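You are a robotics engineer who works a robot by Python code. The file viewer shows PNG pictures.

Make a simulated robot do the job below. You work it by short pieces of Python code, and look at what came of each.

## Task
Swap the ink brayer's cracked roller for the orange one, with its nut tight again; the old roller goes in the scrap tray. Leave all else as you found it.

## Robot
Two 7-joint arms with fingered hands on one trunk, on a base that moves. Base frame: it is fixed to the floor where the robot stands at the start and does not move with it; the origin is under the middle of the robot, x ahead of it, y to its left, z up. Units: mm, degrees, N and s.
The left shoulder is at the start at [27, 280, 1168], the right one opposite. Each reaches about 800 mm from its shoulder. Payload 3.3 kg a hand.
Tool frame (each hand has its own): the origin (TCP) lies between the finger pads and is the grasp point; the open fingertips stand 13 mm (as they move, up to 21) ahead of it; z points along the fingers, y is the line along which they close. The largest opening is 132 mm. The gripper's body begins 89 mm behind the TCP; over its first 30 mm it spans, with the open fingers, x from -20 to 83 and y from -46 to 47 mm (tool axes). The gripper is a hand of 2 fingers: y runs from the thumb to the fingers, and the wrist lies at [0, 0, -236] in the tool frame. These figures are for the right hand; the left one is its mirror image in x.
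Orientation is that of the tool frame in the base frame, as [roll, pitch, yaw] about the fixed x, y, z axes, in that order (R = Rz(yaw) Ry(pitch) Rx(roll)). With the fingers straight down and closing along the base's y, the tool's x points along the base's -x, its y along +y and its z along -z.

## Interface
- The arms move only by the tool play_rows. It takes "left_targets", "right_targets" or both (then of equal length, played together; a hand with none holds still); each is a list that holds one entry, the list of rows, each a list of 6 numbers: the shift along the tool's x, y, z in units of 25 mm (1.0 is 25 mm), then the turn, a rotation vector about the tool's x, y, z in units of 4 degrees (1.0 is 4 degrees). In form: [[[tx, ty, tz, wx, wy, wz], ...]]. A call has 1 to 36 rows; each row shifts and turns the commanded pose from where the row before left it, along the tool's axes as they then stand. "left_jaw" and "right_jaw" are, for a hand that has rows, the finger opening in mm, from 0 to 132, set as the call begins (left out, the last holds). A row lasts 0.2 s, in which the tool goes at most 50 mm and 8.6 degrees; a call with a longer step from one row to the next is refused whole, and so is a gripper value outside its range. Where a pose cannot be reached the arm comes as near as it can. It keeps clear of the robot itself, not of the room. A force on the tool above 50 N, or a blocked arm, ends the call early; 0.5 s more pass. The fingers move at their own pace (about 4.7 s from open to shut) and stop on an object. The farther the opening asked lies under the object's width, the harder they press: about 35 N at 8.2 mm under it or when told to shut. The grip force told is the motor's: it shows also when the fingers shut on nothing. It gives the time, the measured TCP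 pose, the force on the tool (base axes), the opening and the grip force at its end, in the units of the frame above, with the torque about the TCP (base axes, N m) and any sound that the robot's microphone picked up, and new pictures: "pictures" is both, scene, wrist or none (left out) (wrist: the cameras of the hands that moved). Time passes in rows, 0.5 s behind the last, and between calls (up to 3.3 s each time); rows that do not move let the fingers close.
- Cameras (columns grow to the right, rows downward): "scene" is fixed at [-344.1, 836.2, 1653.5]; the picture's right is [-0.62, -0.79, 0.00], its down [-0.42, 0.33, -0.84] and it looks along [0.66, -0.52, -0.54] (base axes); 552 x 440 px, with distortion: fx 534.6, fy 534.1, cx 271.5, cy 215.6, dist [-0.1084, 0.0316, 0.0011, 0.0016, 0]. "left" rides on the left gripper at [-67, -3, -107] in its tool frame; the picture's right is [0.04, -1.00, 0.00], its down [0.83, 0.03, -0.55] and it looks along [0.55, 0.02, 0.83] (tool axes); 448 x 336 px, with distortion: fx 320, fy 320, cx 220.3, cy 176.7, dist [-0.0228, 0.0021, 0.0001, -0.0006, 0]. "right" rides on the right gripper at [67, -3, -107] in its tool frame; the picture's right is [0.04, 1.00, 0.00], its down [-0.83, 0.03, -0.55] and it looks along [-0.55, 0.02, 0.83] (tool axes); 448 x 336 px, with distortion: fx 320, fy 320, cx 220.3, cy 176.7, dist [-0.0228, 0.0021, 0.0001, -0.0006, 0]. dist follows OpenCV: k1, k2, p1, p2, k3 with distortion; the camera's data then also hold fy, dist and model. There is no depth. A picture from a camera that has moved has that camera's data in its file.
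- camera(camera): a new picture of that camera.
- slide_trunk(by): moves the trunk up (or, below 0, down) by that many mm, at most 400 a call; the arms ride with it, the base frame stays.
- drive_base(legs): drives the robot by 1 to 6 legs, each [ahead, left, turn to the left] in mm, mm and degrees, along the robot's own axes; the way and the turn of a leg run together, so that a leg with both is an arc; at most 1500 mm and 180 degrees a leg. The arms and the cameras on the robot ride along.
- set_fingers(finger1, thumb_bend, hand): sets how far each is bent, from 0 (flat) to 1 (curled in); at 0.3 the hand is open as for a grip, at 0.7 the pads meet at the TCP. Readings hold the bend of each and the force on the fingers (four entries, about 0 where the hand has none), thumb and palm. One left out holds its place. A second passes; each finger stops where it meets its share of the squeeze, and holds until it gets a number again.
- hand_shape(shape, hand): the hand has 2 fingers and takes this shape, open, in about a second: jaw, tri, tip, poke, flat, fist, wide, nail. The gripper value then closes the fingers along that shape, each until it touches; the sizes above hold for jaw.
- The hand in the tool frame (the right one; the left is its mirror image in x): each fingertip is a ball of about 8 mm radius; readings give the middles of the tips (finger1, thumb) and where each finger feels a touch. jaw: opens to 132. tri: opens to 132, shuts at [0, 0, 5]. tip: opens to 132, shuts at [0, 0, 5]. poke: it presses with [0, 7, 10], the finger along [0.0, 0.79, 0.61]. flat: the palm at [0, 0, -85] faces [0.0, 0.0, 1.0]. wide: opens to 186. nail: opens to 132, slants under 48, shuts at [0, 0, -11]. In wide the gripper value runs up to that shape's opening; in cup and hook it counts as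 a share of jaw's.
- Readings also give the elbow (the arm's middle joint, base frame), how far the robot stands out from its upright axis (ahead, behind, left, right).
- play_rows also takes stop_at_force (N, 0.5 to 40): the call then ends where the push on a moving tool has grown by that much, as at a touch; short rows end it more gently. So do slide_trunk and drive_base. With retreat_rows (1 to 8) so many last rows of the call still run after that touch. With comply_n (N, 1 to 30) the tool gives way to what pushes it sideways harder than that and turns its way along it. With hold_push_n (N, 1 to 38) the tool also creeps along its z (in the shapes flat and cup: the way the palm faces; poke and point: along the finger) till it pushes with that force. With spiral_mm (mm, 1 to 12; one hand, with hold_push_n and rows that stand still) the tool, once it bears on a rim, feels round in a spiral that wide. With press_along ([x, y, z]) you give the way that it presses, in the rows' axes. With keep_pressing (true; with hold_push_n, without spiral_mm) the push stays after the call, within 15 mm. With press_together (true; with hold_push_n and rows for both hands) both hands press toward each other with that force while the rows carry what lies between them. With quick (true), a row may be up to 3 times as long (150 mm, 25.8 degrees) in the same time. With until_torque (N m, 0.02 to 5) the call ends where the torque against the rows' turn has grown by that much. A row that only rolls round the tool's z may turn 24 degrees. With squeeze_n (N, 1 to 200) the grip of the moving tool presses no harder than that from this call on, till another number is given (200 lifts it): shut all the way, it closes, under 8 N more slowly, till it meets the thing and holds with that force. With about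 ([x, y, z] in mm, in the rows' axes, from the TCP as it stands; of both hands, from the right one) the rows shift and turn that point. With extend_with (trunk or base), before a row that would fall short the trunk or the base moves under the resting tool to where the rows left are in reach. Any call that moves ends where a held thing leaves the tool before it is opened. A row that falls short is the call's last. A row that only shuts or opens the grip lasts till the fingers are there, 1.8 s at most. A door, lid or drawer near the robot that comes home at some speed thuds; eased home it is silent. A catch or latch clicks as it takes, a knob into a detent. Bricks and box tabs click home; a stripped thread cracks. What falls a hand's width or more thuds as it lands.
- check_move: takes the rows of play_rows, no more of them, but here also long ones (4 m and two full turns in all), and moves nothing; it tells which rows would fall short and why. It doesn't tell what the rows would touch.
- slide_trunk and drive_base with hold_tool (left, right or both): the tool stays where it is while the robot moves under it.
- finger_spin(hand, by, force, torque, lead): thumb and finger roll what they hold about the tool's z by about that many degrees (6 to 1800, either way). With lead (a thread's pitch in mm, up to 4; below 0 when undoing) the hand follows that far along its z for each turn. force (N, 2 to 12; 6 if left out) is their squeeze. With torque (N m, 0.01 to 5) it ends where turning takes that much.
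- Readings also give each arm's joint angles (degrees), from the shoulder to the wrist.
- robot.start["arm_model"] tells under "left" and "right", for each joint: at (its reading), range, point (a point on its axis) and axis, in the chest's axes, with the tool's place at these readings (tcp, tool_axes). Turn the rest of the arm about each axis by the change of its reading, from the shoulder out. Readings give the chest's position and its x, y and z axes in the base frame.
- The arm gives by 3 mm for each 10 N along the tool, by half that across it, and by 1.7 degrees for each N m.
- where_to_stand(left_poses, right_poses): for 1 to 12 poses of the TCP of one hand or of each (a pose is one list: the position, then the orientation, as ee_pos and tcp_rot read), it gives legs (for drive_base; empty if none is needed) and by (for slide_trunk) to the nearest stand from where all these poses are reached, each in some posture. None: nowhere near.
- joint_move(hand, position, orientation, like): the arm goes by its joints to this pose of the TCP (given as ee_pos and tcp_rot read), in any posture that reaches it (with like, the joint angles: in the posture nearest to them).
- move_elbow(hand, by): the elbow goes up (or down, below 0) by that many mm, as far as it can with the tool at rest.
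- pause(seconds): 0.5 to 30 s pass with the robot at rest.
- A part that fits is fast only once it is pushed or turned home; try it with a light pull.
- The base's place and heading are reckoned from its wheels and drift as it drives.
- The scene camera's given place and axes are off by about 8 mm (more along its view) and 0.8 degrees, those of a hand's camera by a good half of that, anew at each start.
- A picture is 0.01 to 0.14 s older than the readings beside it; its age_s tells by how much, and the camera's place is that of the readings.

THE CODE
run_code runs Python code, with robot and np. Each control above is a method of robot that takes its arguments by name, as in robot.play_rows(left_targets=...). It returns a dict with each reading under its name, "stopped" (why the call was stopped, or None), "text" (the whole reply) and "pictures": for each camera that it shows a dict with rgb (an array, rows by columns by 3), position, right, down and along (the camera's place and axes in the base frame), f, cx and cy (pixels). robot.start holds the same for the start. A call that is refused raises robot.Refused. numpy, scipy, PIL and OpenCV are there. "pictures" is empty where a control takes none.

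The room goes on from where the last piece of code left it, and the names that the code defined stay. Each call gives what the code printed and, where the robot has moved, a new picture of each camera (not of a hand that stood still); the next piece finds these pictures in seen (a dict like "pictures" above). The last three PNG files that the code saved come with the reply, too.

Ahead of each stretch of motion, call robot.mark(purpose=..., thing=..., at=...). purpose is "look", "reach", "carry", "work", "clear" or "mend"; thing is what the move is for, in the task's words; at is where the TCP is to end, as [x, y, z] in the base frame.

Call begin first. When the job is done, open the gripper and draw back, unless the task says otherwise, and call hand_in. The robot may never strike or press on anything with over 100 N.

Request:
begin()

```text
The code runs in /workdir/runs/start0.
t: 0.0
left_ee_pos: [303.9, 362.8, 1060.8]
left_tcp_rot: [-180.0, -0.1, -179.9]
left_force: [1.3, -0.4, 0.1]
left_moment: [-0.02, -0.04, 0.0]
left_grip_width: 132.1
left_grip_force: 0.1
left_shape: jaw
left_bend: [0.3, 0.3]
left_finger forces: [0.0, 0.1, 0.1, 0.0, 0.0, 0.0]
left_fingertips: [[-0.3, 74.3, 5.2], [-0.3, -74.6, 4.4]]
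left_joint angles: [-11.7, 138.8, 31.6, 121.5, -68.2, 43.8, -119.6]
left_elbow: [106.1, 461.2, 1384.3]
right_ee_pos: [278.3, 53.5, 1171.9]
right_tcp_rot: [-179.8, -0.2, 180.0]
right_force: [0.0, -0.4, 0.1]
right_moment: [-0.02, 0.01, -0.02]
right_grip_width: 131.8
right_grip_force: 0.1
right_shape: jaw
right_bend: [0.3, 0.3]
right_finger forces: [0.0, 0.0, 0.1, 0.0, 0.0, 0.0]
right_fingertips: [[0.0, 73.9, 4.9], [-0.1, -74.0, 4.5]]
right_joint angles: [167.2, -19.1, -131.9, 74.5, 8.2, 81.5, 148.9]
right_elbow: [116.3, -164.8, 1421.2]
trunk travel left (down, up): [-449.0, 312.0]
robot x, y, heading: [0.0, -1.6, 0.1]
stands out: [394.0, 280.0, 538.0, 344.0]
chest position: [9.8, 2.7, 1167.1]
chest axes: [[0.9994, -0.0001, -0.036], [0.0, 1.0, -0.002], [0.036, 0.002, 0.9993]]
at 0 s; pictures: scene, right, left
```

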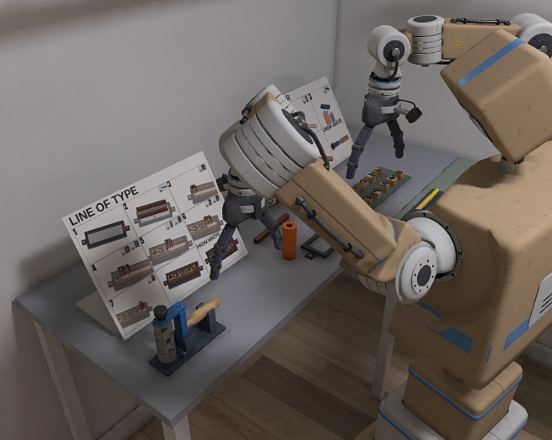

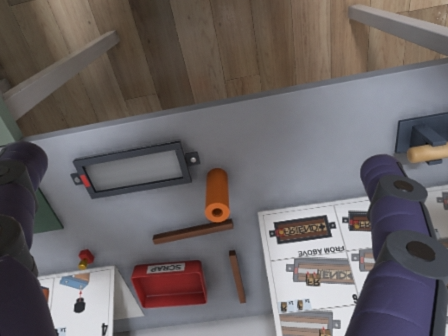

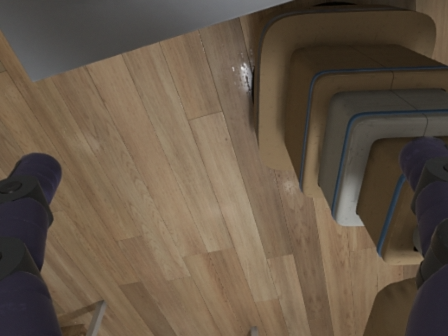

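```python
import numpy as np, cv2
from PIL import Image
print(robot.start.keys())
P=robot.start['pictures']
for k,v in P.items():
    print(k,{a:b for a,b in v.items() if a!='rgb'})
print(robot.start['arm_model'])
def save(rgb,name,box=None,s=3):
    if box: rgb=rgb[box[1]:box[3],box[0]:box[2]]
    Image.fromarray(cv2.resize(np.ascontiguousarray(rgb),None,fx=s,fy=s,interpolation=cv2.INTER_CUBIC)).save(name)
save(P['scene']['rgb'],'a.png',(120,270,260,400),7)
save(P['right']['rgb'],'b.png',None,3)
save(P['scene']['rgb'],'c.png',None,2.5)
```

```text
dict_keys(['stopped', 'text', 't', 'left_ee_pos', 'left_tcp_rot', 'left_force', 'left_moment', 'left_grip_width', 'left_grip_force', 'left_shape', 'left_bend', 'left_finger forces', 'left_fingertips', 'left_joint angles', 'left_elbow', 'right_ee_pos', 'right_tcp_rot', 'right_force', 'right_moment', 'right_grip_width', 'right_grip_force', 'right_shape', 'right_bend', 'right_finger forces', 'right_fingertips', 'right_joint angles', 'right_elbow', 'trunk travel left (down, up)', 'robot x, y, heading', 'stands out', 'chest position', 'chest axes', 'pictures', 'arm_model'])
scene {'position': array([-344.1,  836.2, 1653.5]), 'right': array([-0.6174, -0.7867,  0.    ]), 'down': array([-0.424 ,  0.3327, -0.8424]), 'along': array([ 0.6626, -0.5201, -0.5389]), 'f': 534.6, 'cx': 271.5, 'cy': 215.6, 'fy': 534.1, 'dist': array([-0.1084,  0.0316,  0.0011,  0.0016,  0.    ]), 'model': 'radial', 'age_s': 0.08}
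right {'position': array([ 212.6,   49.8, 1280.7]), 'right': array([-0.0427,  0.9991, -0.0014]), 'down': array([0.8325, 0.0363, 0.5528]), 'along': array([ 0.5523,  0.0224, -0.8333]), 'f': 320.0, 'cx': 220.3, 'cy': 176.7, 'fy': 320.0, 'dist': array([-0.0228,  0.0021,  0.0001, -0.0006,  0.    ]), 'model': 'radial', 'age_s': 0.087}
left {'position': array([ 369.7,  360.4, 1168.8]), 'right': array([-3.950e-02, -9.993e-01, -9.000e-04]), 'down': array([-0.8322,  0.0324,  0.5536]), 'along': array([-0.5531,  0.0226, -0.8328]), 'f': 320.0, 'cx': 220.3, 'cy': 176.7, 'fy': 320.0, 'dist': array([-0.0228,  0.0021,  0.0001, -0.0006,  0.    ]), 'model': 'radial', 'age_s': 0.069}
{'left': {'at': [-11.74, 138.83, 31.62, 121.49, -68.21, 43.83, -119.57], 'range': [[-66.0, 170.0], [-23.0, 147.0], [-147.0, 147.0], [2.0, 144.0], [-84.0, 84.0], [-115.0, 115.0], [-172.0, 172.0]], 'point': [[17.0, 211.8, 1.3], [17.0, 277.9, 1.4], [30.3, 335.2, 66.0], [86.7, 457.9, 221.2], [240.6, 333.3, 193.2], [285.1, 357.7, 143.8], [287.2, 357.9, 88.9]], 'axis': [[0.0001, -1.0, -0.002], [0.9796, 0.0005, -0.201], [-0.1513, -0.6568, -0.7387], [0.4008, 0.6424, -0.6532], [-0.6009, -0.3538, -0.7167], [-0.4933, 0.8697, -0.0158], [-0.0375, -0.0032, 0.9993]], 'slides': [False, False, False, False, False, False, False], 'tcp': [294.0, 358.4, -92.3], 'tool_axes': [[-0.9993, 0.0, -0.0375], [-0.0002, 1.0, 0.0031], [0.0375, 0.0032, -0.9993]]}, 'right': {'at': [167.19, -19.08, -131.89, 74.47, 8.18, 81.46, 148.95], 'range': [[-66.0, 170.0], [-23.0, 147.0], [-147.0, 147.0], [2.0, 144.0], [-84.0, 84.0], [-115.0, 115.0], [-172.0, 172.0]], 'point': [[17.1, -216.5, 0.4], [17.1, -282.6, 0.3], [35.2, -254.2, 80.9], [94.3, -168.0, 258.2], [220.5, -12.8, 262.2], [257.0, 47.2, 253.2], [259.1, 47.3, 198.3]], 'axis': [[0.0001, -1.0, -0.002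], [0.9757, 0.0005, -0.2192], [0.2071, 0.3251, 0.9227], [-0.7742, 0.631, -0.0485], [0.0394, 0.1246, 0.9914], [-0.8562, 0.5157, -0.0308], [0.0375, 0.0026, -0.9993]], 'slides': [False, False, False, False, False, False, False], 'tcp': [265.9, 47.8, 17.0], 'tool_axes': [[-0.9993, -0.0002, -0.0375], [-0.0003, 1.0, 0.0026], [0.0375, 0.0026, -0.9993]]}}
at 0 s; pictures: a.png, b.png, c.png
```

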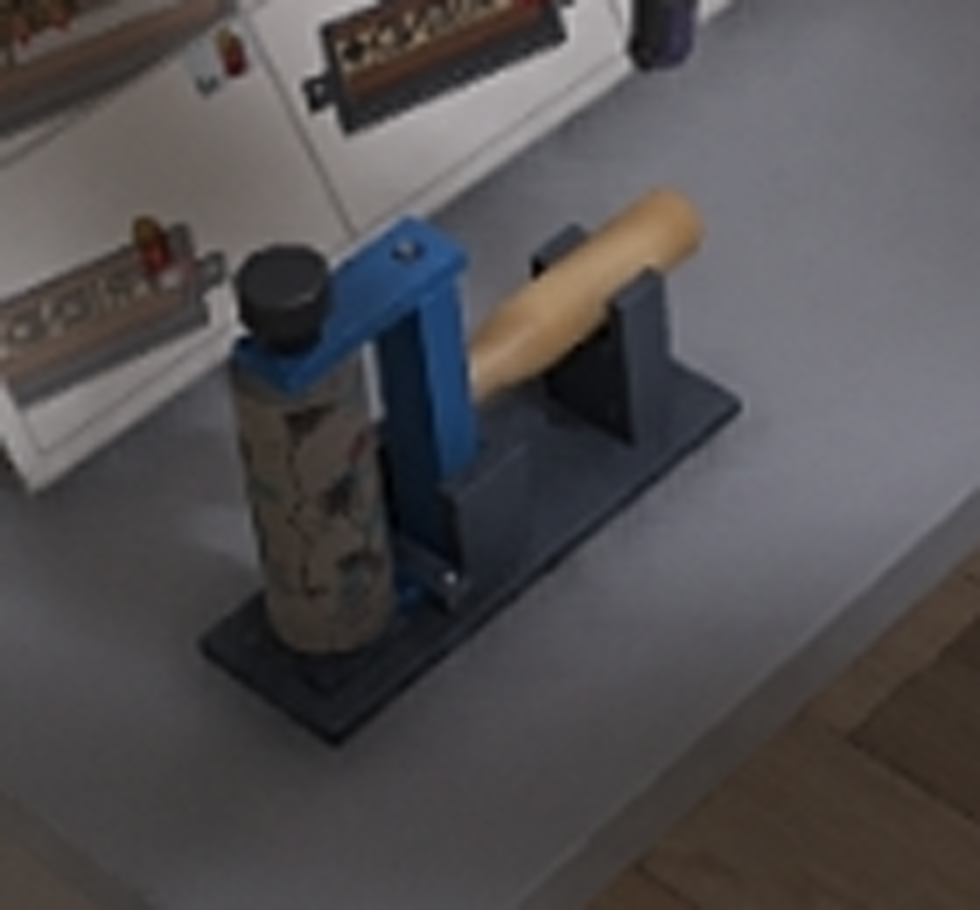

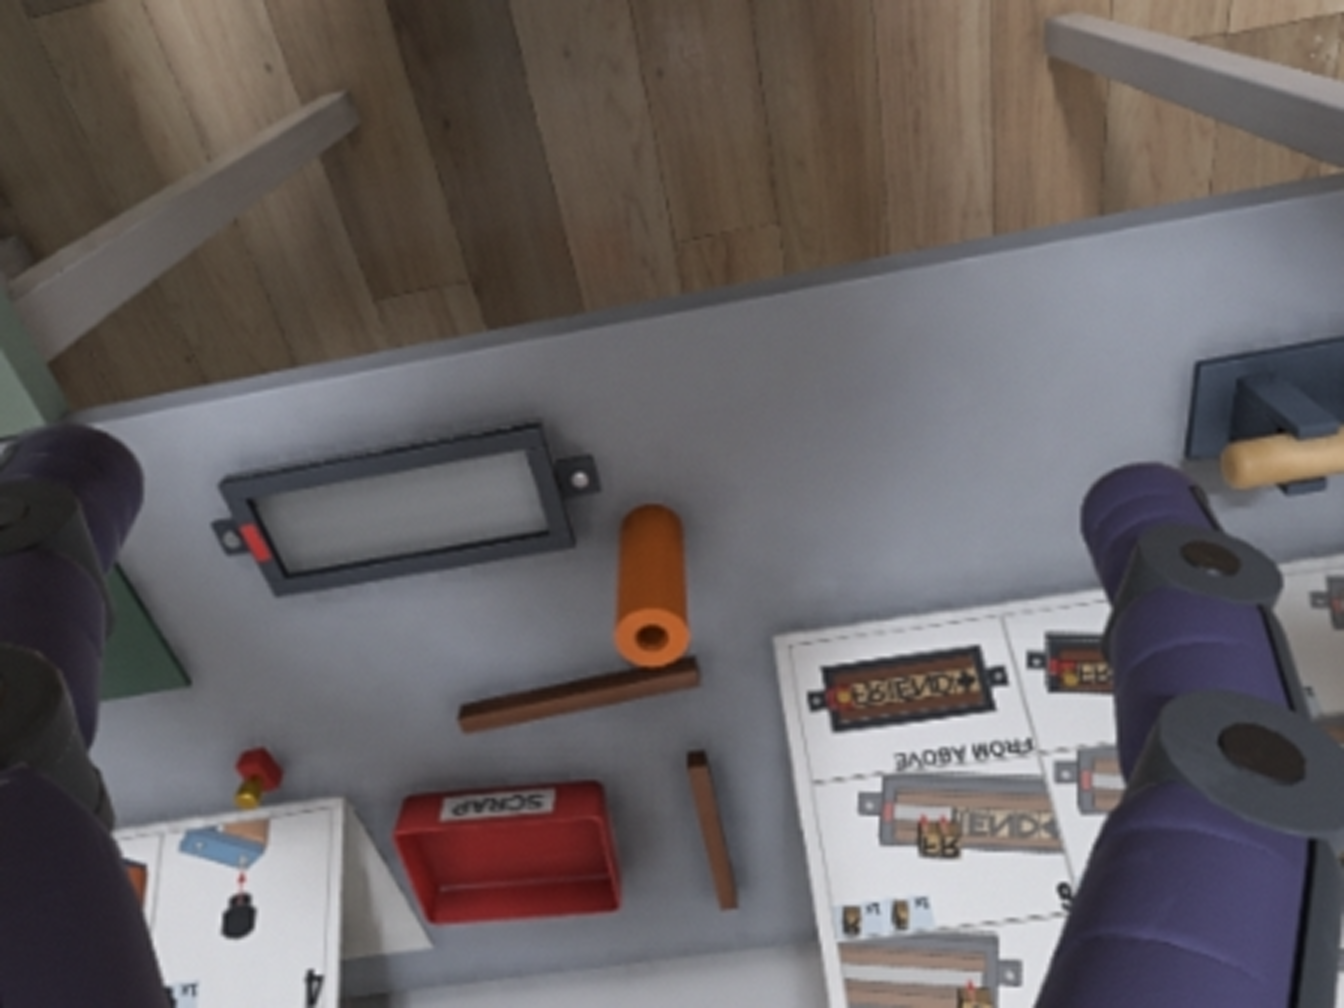

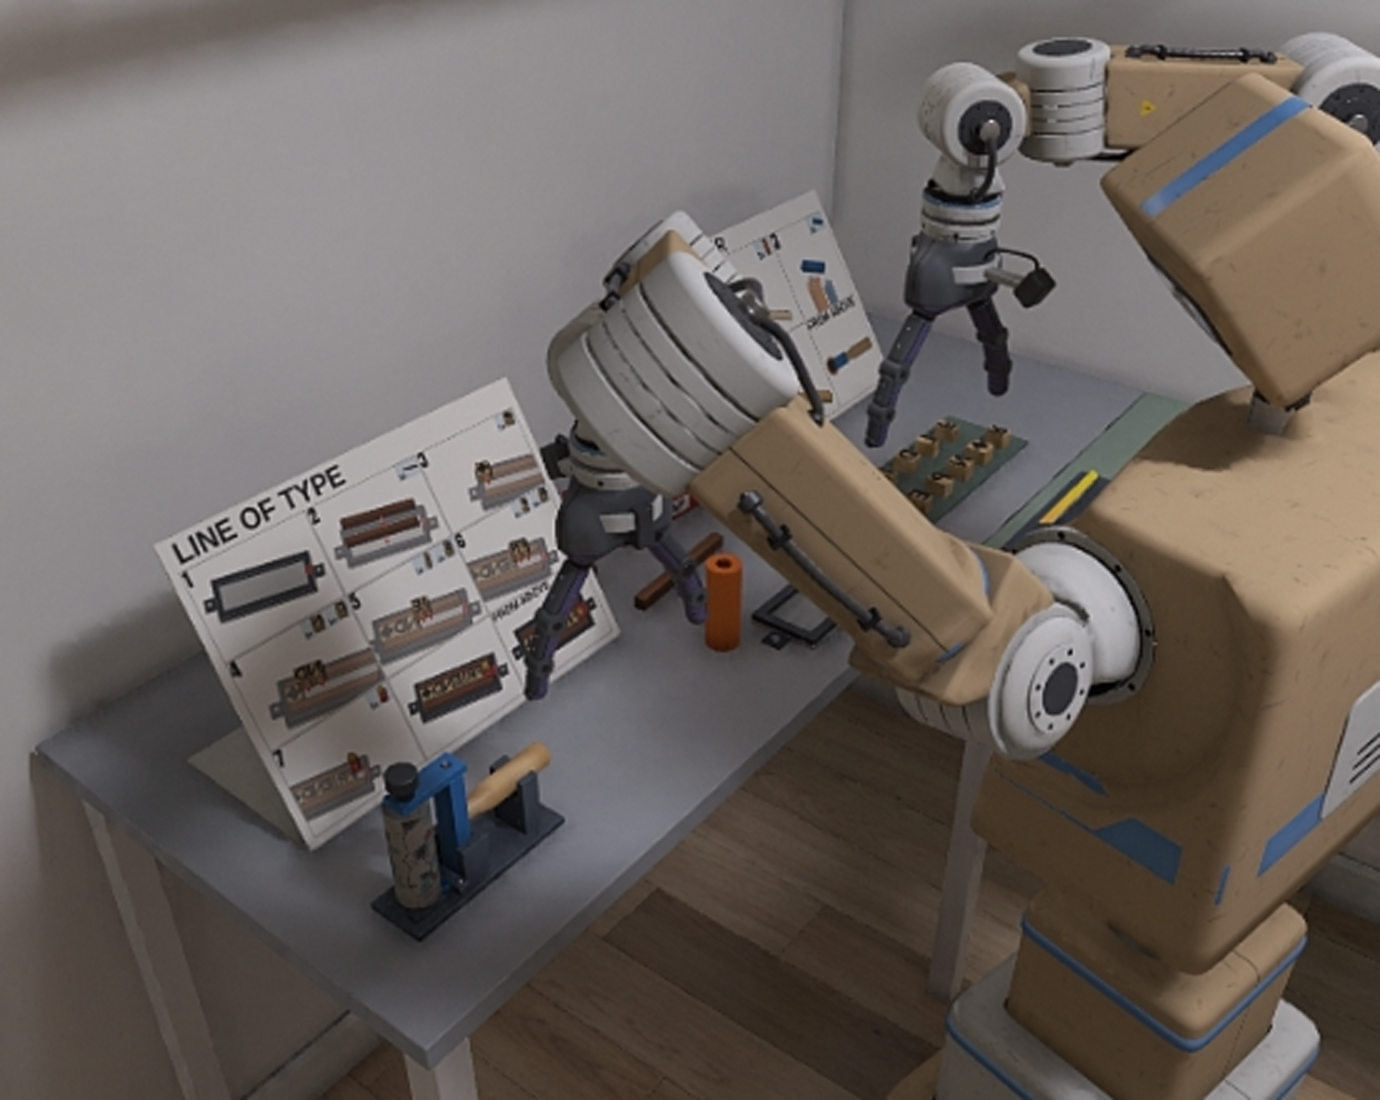

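```python
from scipy.spatial.transform import Rotation as Rot
def shot(cam,n=6):
    ims=[]
    for i in range(n):
        r=robot.camera(camera=cam); p=r['pictures'][cam]; ims.append(p['rgb'].astype(float))
    p=dict(p); p['rgb']=np.clip(np.mean(ims,0),0,255).astype(np.uint8); return p
def K(p): return np.array([[p['f'],0,p['cx']],[0,p.get('fy',p['f']),p['cy']],[0,0,1]])
def ray(p,u,v):
    x=cv2.undistortPoints(np.array([[[u,v]]],float),K(p),np.array(p['dist'],float))[0,0]
    d=x[0]*np.array(p['right'])+x[1]*np.array(p['down'])+np.array(p['along'])
    return np.array(p['position'],float),d/np.linalg.norm(d)
def onz(p,u,v,z):
    o,d=ray(p,u,v); return o+d*(z-o[2])/d[2]
def tri(*obs):
    A=np.zeros((3,3));b=np.zeros(3);rs=[ray(*o) for o in obs]
    for o,d in rs:
        M=np.eye(3)-np.outer(d,d);A+=M;b+=M@o
    x=np.linalg.solve(A,b)
    return x.round(1),[round(float(np.linalg.norm(np.cross(x-o,d))),1) for o,d in rs]
def proj(p,X):
    X=np.atleast_2d(np.array(X,float))-np.array(p['position'])
    C=np.stack([X@p['right'],X@p['down'],X@p['along']],1)
    return cv2.projectPoints(C,np.zeros(3),np.zeros(3),K(p),np.array(p['dist'],float))[0][:,0]
S0=shot('scene');R0=shot('right')
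print(robot.camera(camera='scene')['text'])
save(S0['rgb'],'a.png',(270,65,370,185),8)
save(R0['rgb'][::-1,::-1],'b.png',(280,0,448,110),7)
save(S0['rgb'],'c.png',(140,290,235,385),10)
f=lambda x,s:(x+.5)/s-.5
print('orange top',tri((S0,f(724,2.5),f(563,2.5)),(R0,f(652,3),f(636,3))))
print('sheet corner',tri((S0,f(620,2.5),f(633,2.5)),(R0,f(775,3),f(636,3))))
print('stand corner',tri((S0,120+f(742,7),270+f(402,7)),(R0,f(1197,3),f(364,3))))
print('handle end',tri((S0,120+f(685,7),270+f(215,7)),(R0,f(1228,3),f(466,3))))
print('chase screw',tri((S0,f(776,2.5),f(638,2.5)),(R0,f(581,3),f(479,3))))
```

```text
taken
orange top (array([567.2,  58.9, 856.9]), [1.3, 1.3])
sheet corner (array([641.9, 146.8, 761. ]), [0.1, 0.1])
stand corner (array([423.4, 366.1, 773.9]), [2.8, 2.8])
handle end (array([454.5, 365.1, 834.6]), [1.4, 1.4])
chase screw (array([526.4,  12.4, 757.2]), [3.8, 3.8])
at 0 s; pictures: a.png, b.png, c.png
```

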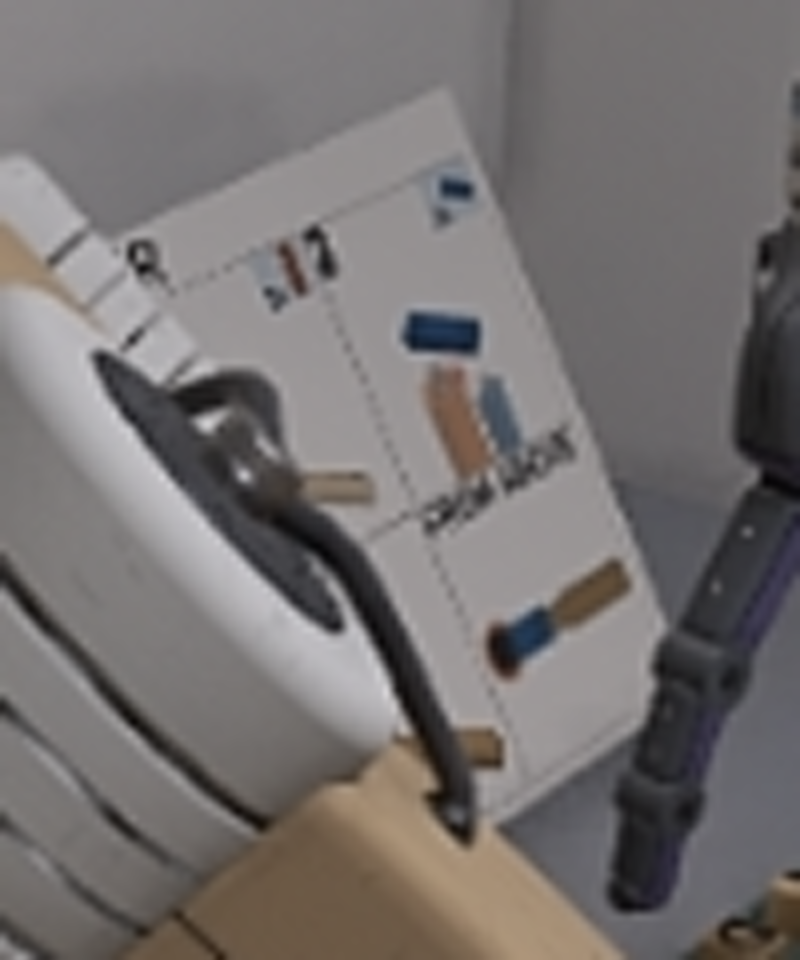

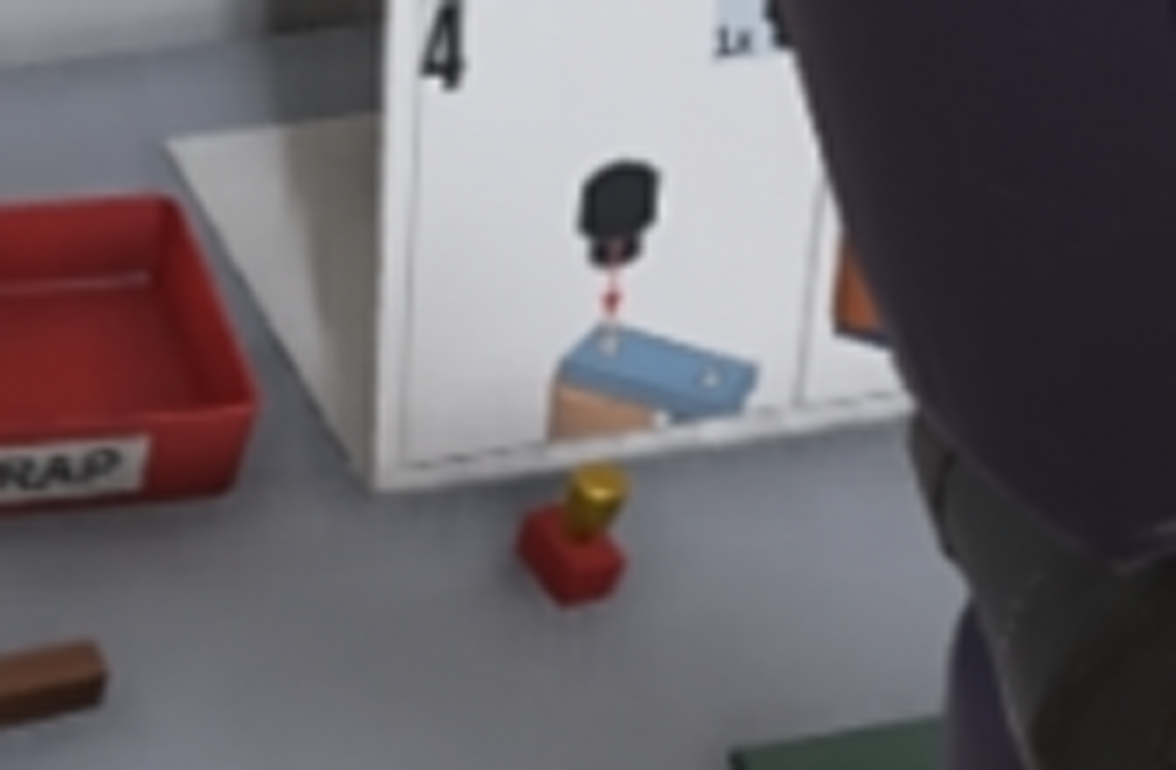

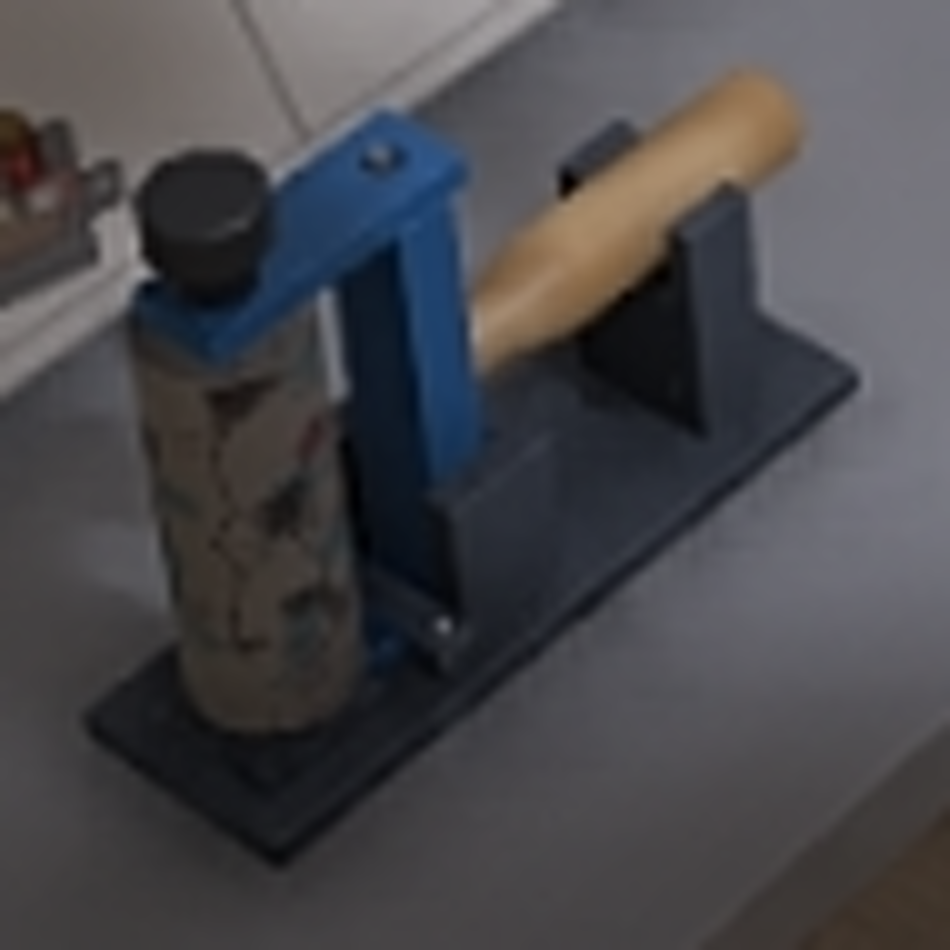

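```python
g=lambda x,y:(140+f(x,10),290+f(y,10))
for n,(x,y) in dict(c1=(85,718),c2=(283,855),c3=(860,375)).items():
    print(n,[onz(S0,*g(x,y),z).round(0) for z in (760,768)])
for n,(x,y) in dict(nut=(203,192),pin=(381,158),a1=(385,108),a2=(465,158),a3=(215,338),a4=(135,290),rb=(275,680)).items():
    print(n,[onz(S0,*g(x,y),z).round(0) for z in (780,880,890,900,910)])
for n,(x,y) in dict(e1=(75,415),e2=(1340,195),o=(652,532),t1=(410,800),t2=(600,785),s1=(775,636),s2=(1340,558),ch=(598,490),st1=(1197,364),st2=(1187,457)).items():
    print(n,onz(R0,f(x,3),f(y,3),760).round(0))
for n,(x,y) in dict(t1=(395,830),t2=(610,815),t3=(620,908),t4=(430,922)).items():
    print(n,onz(R0,f(x,3),f(y,3),795).round(0))
for n,(x,y) in dict(tc=(428,1050),tc2=(37,745),s1=(308,850),s2=(620,633),s3=(188,762),e=(845,668)).items():
    print(n,onz(S0,f(x,2.5),f(y,2.5),760).round(0))
for z in (950,1000,1050): print(onz(S0,f(155,2.5),f(545,2.5),z).round(0),onz(S0,f(505,2.5),f(378,2.5),z).round(0))
```

```text
c1 [array([455., 554., 760.]), array([448., 557., 768.])]
c2 [array([394., 538., 760.]), array([388., 541., 768.])]
c3 [array([439., 359., 760.]), array([432., 363., 768.])]
nut [array([569., 460., 780.]), array([465., 503., 880.]), array([454., 507., 890.]), array([444., 512., 900.]), array([433., 516., 910.])]
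pin [array([553., 420., 780.]), array([451., 468., 880.]), array([440., 472., 890.]), array([430., 477., 900.]), array([420., 482., 910.])]
a1 [array([569., 410., 780.]), array([464., 459., 880.]), array([454., 464., 890.]), array([443., 469., 900.]), array([433., 473., 910.])]
a2 [array([541., 404., 780.]), array([440., 453., 880.]), array([430., 458., 890.]), array([419., 463., 900.]), array([409., 468., 910.])]
a3 [array([523., 482., 780.]), array([424., 522., 880.]), array([414., 526., 890.]), array([404., 530., 900.]), array([394., 535., 910.])]
a4 [array([549., 489., 780.]), array([447., 529., 880.]), array([436., 533., 890.]), array([426., 537., 900.]), array([416., 541., 910.])]
rb [array([421., 522., 780.]), array([334., 558., 880.]), array([325., 562., 890.]), array([316., 565., 900.]), array([308., 569., 910.])]
e1 [ 489. -296.  760.]
e2 [327. 417. 760.]
o [559.  57. 760.]
t1 [ 825. -127.  760.]
t2 [801.  25. 760.]
s1 [643. 147. 760.]
s2 [559. 519. 760.]
ch [528.  22. 760.]
st1 [426. 373. 760.]
st2 [488. 388. 760.]
t1 [ 819. -130.  795.]
t2 [794.  35. 795.]
t3 [909.  44. 795.]
t4 [ 936. -114.  795.]
tc [291. 589. 760.]
tc2 [855. 732. 760.]
s1 [549. 570. 760.]
s2 [643. 146. 760.]
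s3 [734. 615. 760.]
e [442.  -8. 760.]
[834. 571. 950.] [938.  99. 950.]
[ 750.  590. 1000.] [ 847.  151. 1000.]
[ 667.  609. 1050.] [ 756.  204. 1050.]
at 0 s; pictures: none, as the robot has not moved
```

```python
from scipy.optimize import least_squares
import time
AM=robot.start['arm_model']
def rodr(a,t):
    Kx=np.array([[0,-a[2],a[1]],[a[2],0,-a[0]],[-a[1],a[0],0]]);return np.eye(3)+np.sin(t)*Kx+(1-np.cos(t))*Kx@Kx
MD={h:dict(at=np.array(m['at']),rng=np.array(m['range']),pt=np.array(m['point']),ax=np.array([np.array(a)/np.linalg.norm(a) for a in m['axis']]),tcp=np.array(m['tcp']),R=np.array(m['tool_axes']).T) for h,m in AM.items()}
def fk(h,q,jac=False):
    m=MD[h];R=np.eye(3);t=np.zeros(3);pts=[];axs=[]
    for i in range(7):
        pts.append(R@m['pt'][i]+t);axs.append(R@m['ax'][i])
        Ri=rodr(m['ax'][i],np.radians(q[i]-m['at'][i]));ti=m['pt'][i]-Ri@m['pt'][i]
        t=R@ti+t;R=R@Ri
    p=R@m['tcp']+t;Rt=R@m['R'];pts=np.array(pts);axs=np.array(axs)
    if jac: return p,Rt,pts,np.vstack([np.cross(axs,p-pts).T,axs.T*200])
    return p,Rt,pts
for h in MD:
    p,R,pts=fk(h,np.zeros(7));print(h,p.round(),R.round(2),pts.round())
def ik(h,p,R,q0,it=60,center=0.15):
    m=MD[h];q=np.array(q0,float);lo,hi=m['rng'].T
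    for k in range(it):
        pp,RR,pts,J=fk(h,q,True)
        e=np.r_[p-pp,cv2.Rodrigues(R@RR.T)[0][:,0]*200]
        Ji=J.T@np.linalg.inv(J@J.T+200*np.eye(6))
        dq=np.degrees(Ji@e)
        if k<it-10:
            gq=40*(np.exp(-(q-lo)/12)-np.exp(-(hi-q)/12))*center*2
            dq+=(np.eye(7)-Ji@J)@gq
        s=np.abs(dq).max()
        if s>20:dq*=20/s
        q=np.clip(q+dq,lo,hi)
    pp,RR,pts=fk(h,q);e=np.linalg.norm(np.r_[p-pp,cv2.Rodrigues(R@RR.T)[0][:,0]*200])
    return q,e,np.minimum(q-lo,hi-q).min(),pts
TH=13.0
Rz=lambda a:Rot.from_euler('z',a,degrees=True).as_matrix()
U=Rz(TH)[:,0];V=Rz(TH)[:,1];Z=np.array([0,0,1.])
def ori(az,dip,roll=0):
    # fingers point to azimuth az, dip below the horizontal; roll 0: tool x is up/forward
    a=np.radians(az);d=np.radians(dip)
    z=np.array([np.cos(a)*np.cos(d),np.sin(a)*np.cos(d),-np.sin(d)]);x=np.array([np.cos(a)*np.sin(d),np.sin(a)*np.sin(d),np.cos(d)])
    return np.stack([x,np.cross(z,x),z],1)@Rz(roll)
eul=lambda R:Rot.from_matrix(R).as_euler('xyz',degrees=True)
pose=lambda p,R:[float(x) for x in list(p)+list(eul(R))]
AX=np.array([428,520.]);OR=np.array([563,58.]);TR=np.array([862,-42.])
RL=ori(TH-90,90)
print(RL.round(2))
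Lp=[pose([*AX,905],RL),pose([*AX,960],RL),pose([480,300,775],RL)]
for dip in (30,45):
  Rp=[pose([*AX,850],ori(80,dip)),pose([*AX,990],ori(80,dip)),pose([*OR,830],ori(60,dip)),pose([*TR,790],ori(10,50,90))]
  print(robot.where_to_stand(left_poses=Lp,right_poses=Rp))
  print(robot.where_to_stand(left_poses=Lp,right_poses=Rp[:3]))
L0=shot('left');save(L0['rgb'],'a.png')
```

```text
left [  19.  280. -795.] [[ 0.  1.  0.]
 [ 1.  0.  0.]
 [ 0.  0. -1.]] [[  17.  212.    1.]
 [  17.  278.    1.]
 [  17.  278.  -86.]
 [  46.  279. -290.]
 [  18.  279. -488.]
 [  18.  279. -559.]
 [  19.  279. -613.]]
right [  19. -281. -796.] [[-0.  1.  0.]
 [ 1.  0.  0.]
 [ 0.  0. -1.]] [[  17. -216.    0.]
 [  17. -283.    0.]
 [  17. -282.  -87.]
 [  46. -282. -291.]
 [  18. -282. -489.]
 [  19. -281. -560.]
 [  19. -281. -615.]]
[[ 0.22 -0.97  0.  ]
 [-0.97 -0.22 -0.  ]
 [ 0.   -0.   -1.  ]]
{'stopped': None, 'text': 'legs: [[150.0, 225.0, 0.0], [0.0, 0.0, 15.0]]\nby: 0.0', 'legs': [[150.0, 225.0, 0.0], [0.0, 0.0, 15.0]], 'by': 0.0, 'pictures': {}}
{'stopped': None, 'text': 'legs: [[150.0, 225.0, 0.0], [0.0, 0.0, 15.0]]\nby: 0.0', 'legs': [[150.0, 225.0, 0.0], [0.0, 0.0, 15.0]], 'by': 0.0, 'pictures': {}}
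{'stopped': None, 'text': 'legs: None\nby: None', 'legs': None, 'by': None, 'pictures': {}}
{'stopped': None, 'text': 'legs: None\nby: None', 'legs': None, 'by': None, 'pictures': {}}
at 0 s; pictures: scene, a.png
```

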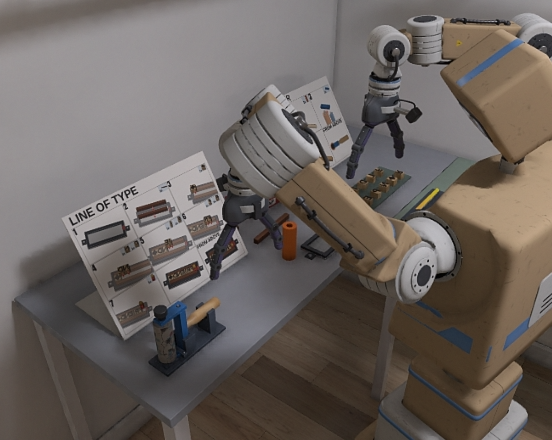

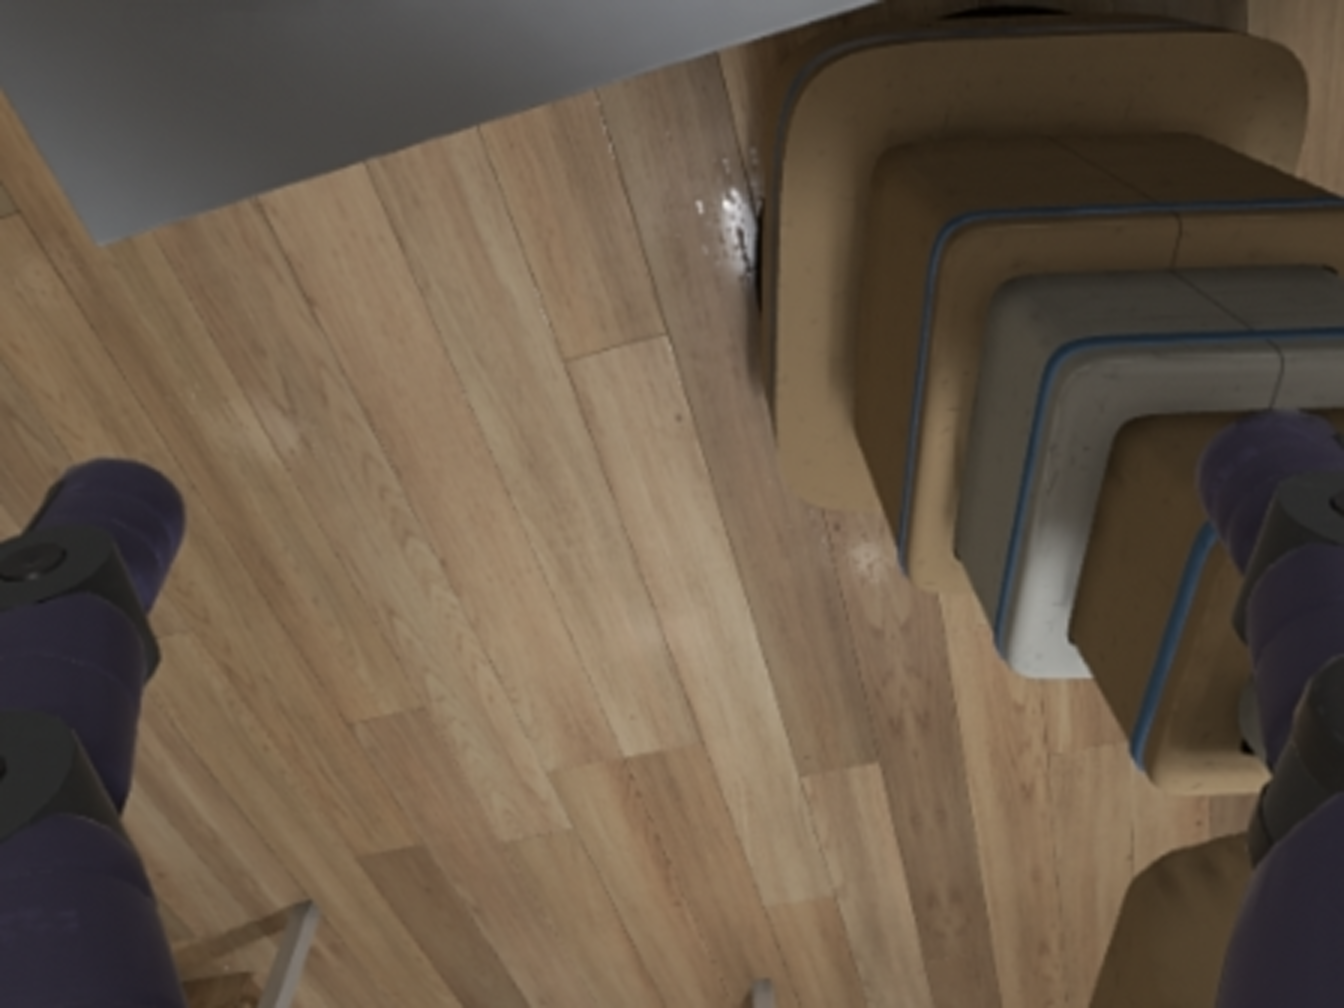

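```python
def ony(p,u,v,y):
    o,d=ray(p,u,v); return o+d*(y-o[1])/d[1]
for xy in [(1060,140),(1178,208),(1175,270),(1260,330),(1275,405),(1000,30)]:
    print(ony(L0,f(xy[0],3),f(xy[1],3),0).round())
for z in (100,150,200): print('base side',onz(L0,f(765,3),f(300,3),z).round())
T=lambda p:np.round([p[0]*U[0]+p[1]*U[1],p[0]*V[0]+p[1]*V[1]])
print('leg',T(onz(R0,f(1050,3),f(35,3),0)),T(onz(R0,f(350,3),f(110,3),0)),'corner',T(onz(L0,f(100,3),f(245,3),760)),T(onz(L0,f(880,3),f(0,3),760)))
print('green',[T(onz(R0,f(x,3),f(y,3),760)) for x,y in [(0,290),(65,415)]],[T(onz(S0,f(x,2.5),f(y,2.5),760)) for x,y in [(1145,393),(1185,400),(1093,473),(1045,522)]])
CA=np.array(robot.start['chest axes']).T; C0=np.array(robot.start['chest position'])
def tochest(st,p,R):
    b=st[0]*U+st[1]*V;Rb=Rz(TH+st[2]);c=b+Rb@C0+[0,0,st[3]];Rc=Rb@CA
    return Rc.T@(np.array(p,float)-c),Rc.T@R
seeds=[[40,10,0,70,0,0,0],[70,0,60,70,0,0,0],[70,0,-60,70,0,0,0],[70,0,60,70,0,0,120],[70,0,-60,70,0,0,-120],[70,0,-60,70,0,0,120],[120,-10,-120,70,0,60,100],[120,-10,-120,70,0,60,-60]]
def best(h,st,p,R):
    pc,Rc=tochest(st,p,R);res=[ik(h,pc,Rc,s,40) for s in seeds]
    res.sort(key=lambda r:(r[1]>2, r[1] if r[1]>2 else -r[2]));return res[0]
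t=time.time()
for st in [(200,150,0,-50),(220,150,10,-50),(200,150,20,-50),(140,300,0,-50),(140,350,0,-50)]:
    for dip in (30,45,58):
        out=[]
        for p,R in [([*AX,860],ori(103,dip)),([*AX,1000],ori(103,dip)),([*OR,840],ori(70,dip))]:
            q,e,m,_=best('right',st,p,R);out.append((round(e),round(m),q.round().astype(int).tolist()))
        print(st,dip,out)
print(time.time()-t)
```

```text
[169.   0. 234.]
[172.   0. 476.]
[132.   0. 493.]
[134.   0. 611.]
[101.   0. 647.]
[237.   0.  11.]
base side [-25. 258. 100.]
base side [ -6. 263. 150.]
base side [ 12. 267. 200.]
leg [435. 433.] [ 363. -423.] corner [385. 534.] [389. 198.]
green [array([ 329., -400.]), array([ 408., -404.])] [array([ 439., -963.]), array([ 381., -980.]), array([ 398., -680.]), array([ 393., -521.])]
(200, 150, 0, -50) 30 [(0, 12, [64, -11, -76, 72, -39, -10, 149]), (0, 11, [115, -12, -113, 84, -5, 6, -155]), (0, 17, [-4, 54, 4, 127, -55, -2, 146])]
(200, 150, 0, -50) 45 [(0, 1, [74, -22, -73, 59, -56, -13, 156]), (0, 2, [122, -21, -108, 71, -21, 22, -151]), (0, 5, [27, 65, -26, 131, -61, -9, 167])]
(200, 150, 0, -50) 58 [(106, 0, [107, -23, -115, 57, -33, 22, -162]), (88, 0, [130, -23, -114, 56, -25, 41, -147]), (2, 0, [111, 62, -120, 131, -43, -7, -172])]
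(220, 150, 10, -50) 30 [(0, 21, [53, -2, -64, 89, -45, -27, 148]), (0, 20, [120, -3, -116, 100, -5, -7, -148]), (0, 6, [73, 101, -119, 138, 2, 1, 143])]
(220, 150, 10, -50) 45 [(0, 11, [63, -12, -61, 78, -66, -32, 161]), (0, 14, [120, -9, -103, 88, -31, 9, -148]), (5, 0, [36, 98, -64, 144, -20, -12, 164])]
(220, 150, 10, -50) 58 [(0, 1, [107, -22, -112, 73, -36, 10, -155]), (0, 3, [128, -20, -106, 71, -37, 28, -146]), (21, 0, [109, 83, -115, 144, -53, -13, -170])]
(200, 150, 20, -50) 30 [(0, 23, [38, 0, -40, 96, -58, -39, 139]), (0, 24, [121, 8, -119, 108, -7, -12, -148]), (0, 4, [76, 116, -127, 140, 4, 6, 139])]
(200, 150, 20, -50) 45 [(0, 20, [107, -2, -120, 96, -18, -10, -152]), (0, 25, [118, 3, -101, 96, -37, 3, -147]), (29, 0, [27, 114, -77, 144, 4, -9, 155])]
(200, 150, 20, -50) 58 [(0, 14, [107, -9, -112, 83, -38, 4, -151]), (0, 16, [126, -7, -105, 81, -43, 22, -145]), (55, 0, [112, 104, -112, 144, -61, -10, -172])]
(140, 300, 0, -50) 30 [(0, 26, [64, 14, -68, 86, -48, 1, 146]), (0, 11, [121, 10, -128, 98, 9, 16, -161]), (0, 33, [19, 79, -31, 94, -35, 33, 139])]
(140, 300, 0, -50) 45 [(0, 19, [72, 5, -66, 81, -65, -7, 153]), (0, 17, [128, 3, -125, 91, -5, 26, -155]), (0, 29, [46, 78, -47, 98, -54, 20, 143])]
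(140, 300, 0, -50) 58 [(0, 11, [115, -9, -129, 83, -15, 21, -161]), (0, 17, [133, -6, -124, 81, -15, 38, -152]), (0, 19, [76, 73, -73, 99, -65, 13, 150])]
(140, 350, 0, -50) 30 [(0, 25, [63, 23, -68, 93, -48, 4, 147]), (0, 8, [75, 19, -52, 98, -66, 5, 164]), (0, 40, [25, 79, -34, 81, -44, 42, 130])]
(140, 350, 0, -50) 45 [(0, 17, [72, 14, -67, 90, -65, -3, 155]), (0, 13, [129, 12, -127, 98, -5, 26, -159]), (0, 30, [100, 81, -113, 90, -41, 33, 142])]
(140, 350, 0, -50) 58 [(0, 8, [118, -1, -132, 92, -13, 19, -164]), (0, 16, [135, 2, -126, 91, -15, 36, -156]), (0, 27, [107, 75, -114, 92, -55, 24, 145])]
4.37684965133667
at 0 s; pictures: none, as the robot has not moved
```

```python
seeds=[[70,0,-60,70,0,0,0],[70,0,-60,70,0,0,120],[120,-10,-120,70,0,60,0],[50,30,-30,70,-40,30,120],[70,20,-80,70,0,40,-120]]
def Rtray(az,slope,side,dip=55):
    # roller's bottom points to az, sloping down by slope; side: roll about the roller's axis
    R=ori(az,90-dip+slope,0);d=ori(az,slope)[:,2]
    return rodr(d,np.radians(side))@R
for st in [(200,150,15,-50),(200,170,20,-50),(190,200,20,-50),(190,200,25,-50),(190,200,20,-100),(200,170,20,0)]:
    print(st)
    for n,p,R in [('ax',[*AX,860],ori(90,55,180)),('up',[*AX,1000],ori(90,55,180)),('or',[*OR,840],ori(100,55,180)),('or',[*OR,840],ori(140,55,180)),('or',[*OR,840],ori(-77,55,180)),
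                  ('tr',[842,-15,795],Rtray(-55,10,-15)),('tr',[842,-15,795],Rtray(-55,10,15))]:
        q,e,m,_=best('right',st,p,R);print('  ',n,round(e),round(m),q.round().astype(int).tolist(),R[:,2].round(2))
```

```text
(200, 150, 15, -50)
   ax 0 11 [93, -12, -93, 80, -57, -15, 26] [ 0.    0.57 -0.82]
   up 0 11 [120, -12, -93, 79, -56, 8, 40] [ 0.    0.57 -0.82]
   or 0 14 [66, 89, -70, 130, -55, 14, -29] [-0.1   0.56 -0.82]
   or 0 21 [111, 67, -121, 108, -63, 36, -68] [-0.44  0.37 -0.82]
   or 0 10 [121, 2, -137, 117, -71, 25, -159] [ 0.13 -0.56 -0.82]
   tr 0 15 [80, -8, 88, 31, 65, 38, 47] [ 0.29 -0.67 -0.69]
   tr 0 8 [50, -15, 29, 70, 76, -22, 74] [ 0.53 -0.5  -0.69]
(200, 170, 20, -50)
   ax 0 20 [90, -3, -88, 92, -63, -22, 32] [ 0.    0.57 -0.82]
   up 0 20 [119, -3, -92, 92, -59, 3, 46] [ 0.    0.57 -0.82]
   or 0 12 [112, 103, -112, 132, -63, 16, -34] [-0.1   0.56 -0.82]
   or 0 29 [-30, 118, 3, 115, -37, 41, -64] [-0.44  0.37 -0.82]
   or 0 9 [121, 12, -138, 127, -73, 20, -154] [ 0.13 -0.56 -0.82]
   tr 0 11 [71, -9, 65, 48, 73, 14, 47] [ 0.29 -0.67 -0.69]
   tr 0 10 [49, -13, 39, 81, 73, -22, 65] [ 0.53 -0.5  -0.69]
(190, 200, 20, -50)
   ax 0 26 [96, 3, -96, 100, -56, -19, 37] [ 0.    0.57 -0.82]
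   up 0 26 [121, 3, -94, 99, -56, 4, 48] [ 0.    0.57 -0.82]
   or 0 18 [109, 105, -108, 126, -66, 20, -42] [-0.1   0.56 -0.82]
   or 0 24 [-28, 123, -8, 110, -29, 47, -67] [-0.44  0.37 -0.82]
   or 0 7 [121, 18, -140, 128, -75, 16, -158] [ 0.13 -0.56 -0.82]
   tr 0 11 [71, -3, 63, 41, 73, 10, 49] [ 0.29 -0.67 -0.69]
   tr 0 13 [49, -8, 39, 78, 71, -26, 66] [ 0.53 -0.5  -0.69]
(190, 200, 25, -50)
   ax 0 30 [102, 7, -103, 107, -52, -19, 45] [ 0.    0.57 -0.82]
   up 0 30 [125, 8, -98, 106, -54, 3, 54] [ 0.    0.57 -0.82]
   or 0 15 [95, 114, -97, 129, -63, 21, -43] [-0.1   0.56 -0.82]
   or 0 21 [-18, 126, -28, 115, -18, 46, -66] [-0.44  0.37 -0.82]
   or 0 7 [122, 25, -140, 135, -76, 15, -152] [ 0.13 -0.56 -0.82]
   tr 0 15 [68, -4, 67, 59, 69, 8, 38] [ 0.29 -0.67 -0.69]
   tr 0 15 [49, -8, 48, 87, 69, -25, 59] [ 0.53 -0.5  -0.69]
(190, 200, 20, -100)
   ax 0 26 [106, 3, -96, 102, -56, -11, 43] [ 0.    0.57 -0.82]
   up 0 26 [129, 3, -93, 95, -57, 12, 48] [ 0.    0.57 -0.82]
   or 0 15 [57, 109, -58, 129, -53, 29, -34] [-0.1   0.56 -0.82]
   or 0 14 [-20, 133, -18, 113, -16, 54, -60] [-0.44  0.37 -0.82]
   or 0 8 [132, 19, -139, 131, -75, 25, -161] [ 0.13 -0.56 -0.82]
   tr 0 13 [78, -7, 69, 54, 71, 16, 35] [ 0.29 -0.67 -0.69]
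   tr 0 11 [59, -12, 47, 84, 72, -20, 52] [ 0.53 -0.5  -0.69]
(200, 170, 20, 0)
   ax 0 20 [84, -3, -93, 90, -56, -26, 26] [ 0.    0.57 -0.82]
   up 0 20 [111, -3, -92, 94, -60, -5, 44] [ 0.    0.57 -0.82]
   or 0 16 [103, 100, -120, 128, -50, 10, -41] [-0.1   0.56 -0.82]
   or 0 22 [107, 77, -125, 108, -61, 31, -75] [-0.44  0.37 -0.82]
   or 0 8 [111, 12, -139, 121, -73, 13, -153] [ 0.13 -0.56 -0.82]
   tr 0 15 [47, 28, -49, 51, 47, -100, 137] [ 0.29 -0.67 -0.69]
   tr 0 12 [40, -7, 28, 73, 72, -30, 82] [ 0.53 -0.5  -0.69]
at 0 s; pictures: none, as the robot has not moved
```

```python
ST=dict(robot.start)
def cur(h): return np.array(ST[h+'_ee_pos'],float),Rot.from_euler('xyz',ST[h+'_tcp_rot'],degrees=True).as_matrix()
def rows_of(p,R,poses):
    rows=[]
    for p2,R2 in poses:
        p2=np.array(p2,float)
        rows.append([float(x) for x in np.r_[R.T@(p2-p)/25,np.degrees(Rot.from_matrix(R.T@R2).as_rotvec())/4]]);p,R=p2,R2
    return rows
def hyp(h,st,poses):
    ps=[]
    for p,R in poses:
        pc,Rc=tochest(st,p,R);ps.append((C0+CA@pc,CA@Rc))
    return robot.check_move(**{h+'_targets':[rows_of(*cur(h),ps)]})
def traypose(az,slope,side,dip=55):
    d=ori(az,slope)[:,2]
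    return np.array([*TR,795])-np.array([d[0],d[1],0])*35,Rtray(az,slope,side,dip)
t=time.time()
for st in [(200,170,20,-50),(200,170,20,-120)]:
  for az,side in [(-55,0),(-55,20),(-35,0),(50,0),(60,-20)]:
    Ra=ori(90,55,180);pt,Rt=traypose(az,10,side)
    mid=ori((90+az)/2,50,-90)
    seq=[([*AX,960],Ra),([*AX,860],Ra),([*AX,1000],Ra),([600,100,1000],mid),(pt+[-20,0,90],Rt),(pt,Rt)]
    print(st,az,side,hyp('right',st,seq)['text'])
print(time.time()-t)
```

```text
(200, 170, 20, -50) -55 0 right hand would fall short: row 4, 5 (row 4: joint 4 at its end (1 is at the shoulder); short by 276.0 mm and 93.0 degrees; another posture of the arm reaches the last pose; with extend_with the robot looks for a place from which the rows are in reach)
right fingertips at the last pose, as now bent (base frame): [[380.0, -569.0, 842.0], [528.0, -564.0, 843.0]]
(200, 170, 20, -50) -55 20 right hand would fall short: row 4, 5 (row 4: joint 4 at its end (1 is at the shoulder); short by 276.0 mm and 93.0 degrees; another posture of the arm reaches the last pose; with extend_with the robot looks for a place from which the rows are in reach)
right fingertips at the last pose, as now bent (base frame): [[385.0, -564.0, 818.0], [524.0, -568.0, 868.0]]
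(200, 170, 20, -50) -35 0 right hand would fall short: row 4, 5 (row 4: joint 1, 3, 4 at its end (1 is at the shoulder); short by 266.0 mm and 84.0 degrees; another posture of the arm reaches the last pose; with extend_with the robot looks for a place from which the rows are in reach)
right fingertips at the last pose, as now bent (base frame): [[375.0, -596.0, 842.0], [512.0, -541.0, 843.0]]
(200, 170, 20, -50) 50 0 right hand would fall short: row 4, 5 (row 4: joint 3, 4 at its end (1 is at the shoulder); short by 199.0 mm and 46.0 degrees; another posture of the arm reaches the last pose; with extend_with the robot looks for a place from which the rows are in reach)
right fingertips at the last pose, as now bent (base frame): [[447.0, -677.0, 842.0], [404.0, -535.0, 842.0]]
(200, 170, 20, -50) 60 -20 right hand would fall short: row 4 (row 4: joint 3, 4 at its end (1 is at the shoulder); short by 171.0 mm and 38.0 degrees; another posture of the arm reaches the last pose; with extend_with the robot looks for a place from which the rows are in reach)
right fingertips at the last pose, as now bent (base frame): [[463.0, -672.0, 867.0], [393.0, -552.0, 818.0]]
(200, 170, 20, -120) -55 0 right hand would fall short: row 4, 5, 6 (row 4: joint 1, 4 at its end (1 is at the shoulder); short by 237.0 mm and 79.0 degrees; another posture of the arm reaches the last pose; with extend_with the robot looks for a place from which the rows are in reach)
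right fingertips at the last pose, as now bent (base frame): [[380.0, -569.0, 912.0], [528.0, -564.0, 913.0]]
(200, 170, 20, -120) -55 20 right hand would fall short: row 4, 5 (row 4: joint 1, 4 at its end (1 is at the shoulder); short by 237.0 mm and 79.0 degrees; another posture of the arm reaches the last pose; with extend_with the robot looks for a place from which the rows are in reach)
right fingertips at the last pose, as now bent (base frame): [[385.0, -564.0, 888.0], [524.0, -569.0, 938.0]]
(200, 170, 20, -120) -35 0 right hand would fall short: row 4, 5 (row 4: joint 1, 4 at its end (1 is at the shoulder); short by 229.0 mm and 73.0 degrees; another posture of the arm reaches the last pose; with extend_with the robot looks for a place from which the rows are in reach)
right fingertips at the last pose, as now bent (base frame): [[374.0, -596.0, 912.0], [512.0, -541.0, 913.0]]
(200, 170, 20, -120) 50 0 right hand would fall short: row 4, 5, 6 (row 4: joint 1, 5 at its end (1 is at the shoulder); short by 3.0 mm and 1.0 degrees; another posture of the arm reaches the last pose; with extend_with the robot looks for a place from which the rows are in reach)
right fingertips at the last pose, as now bent (base frame): [[447.0, -677.0, 912.0], [403.0, -536.0, 912.0]]
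(200, 170, 20, -120) 60 -20 right hand would fall short: row 5, 6 (row 5: joint 1, 5 at its end (1 is at the shoulder); short by 305.0 mm and 87.0 degrees; another posture of the arm reaches the last pose; with extend_with the robot looks for a place from which the rows are in reach)
right fingertips at the last pose, as now bent (base frame): [[463.0, -672.0, 937.0], [392.0, -552.0, 888.0]]
6.088681936264038
at 0 s; pictures: scene
```

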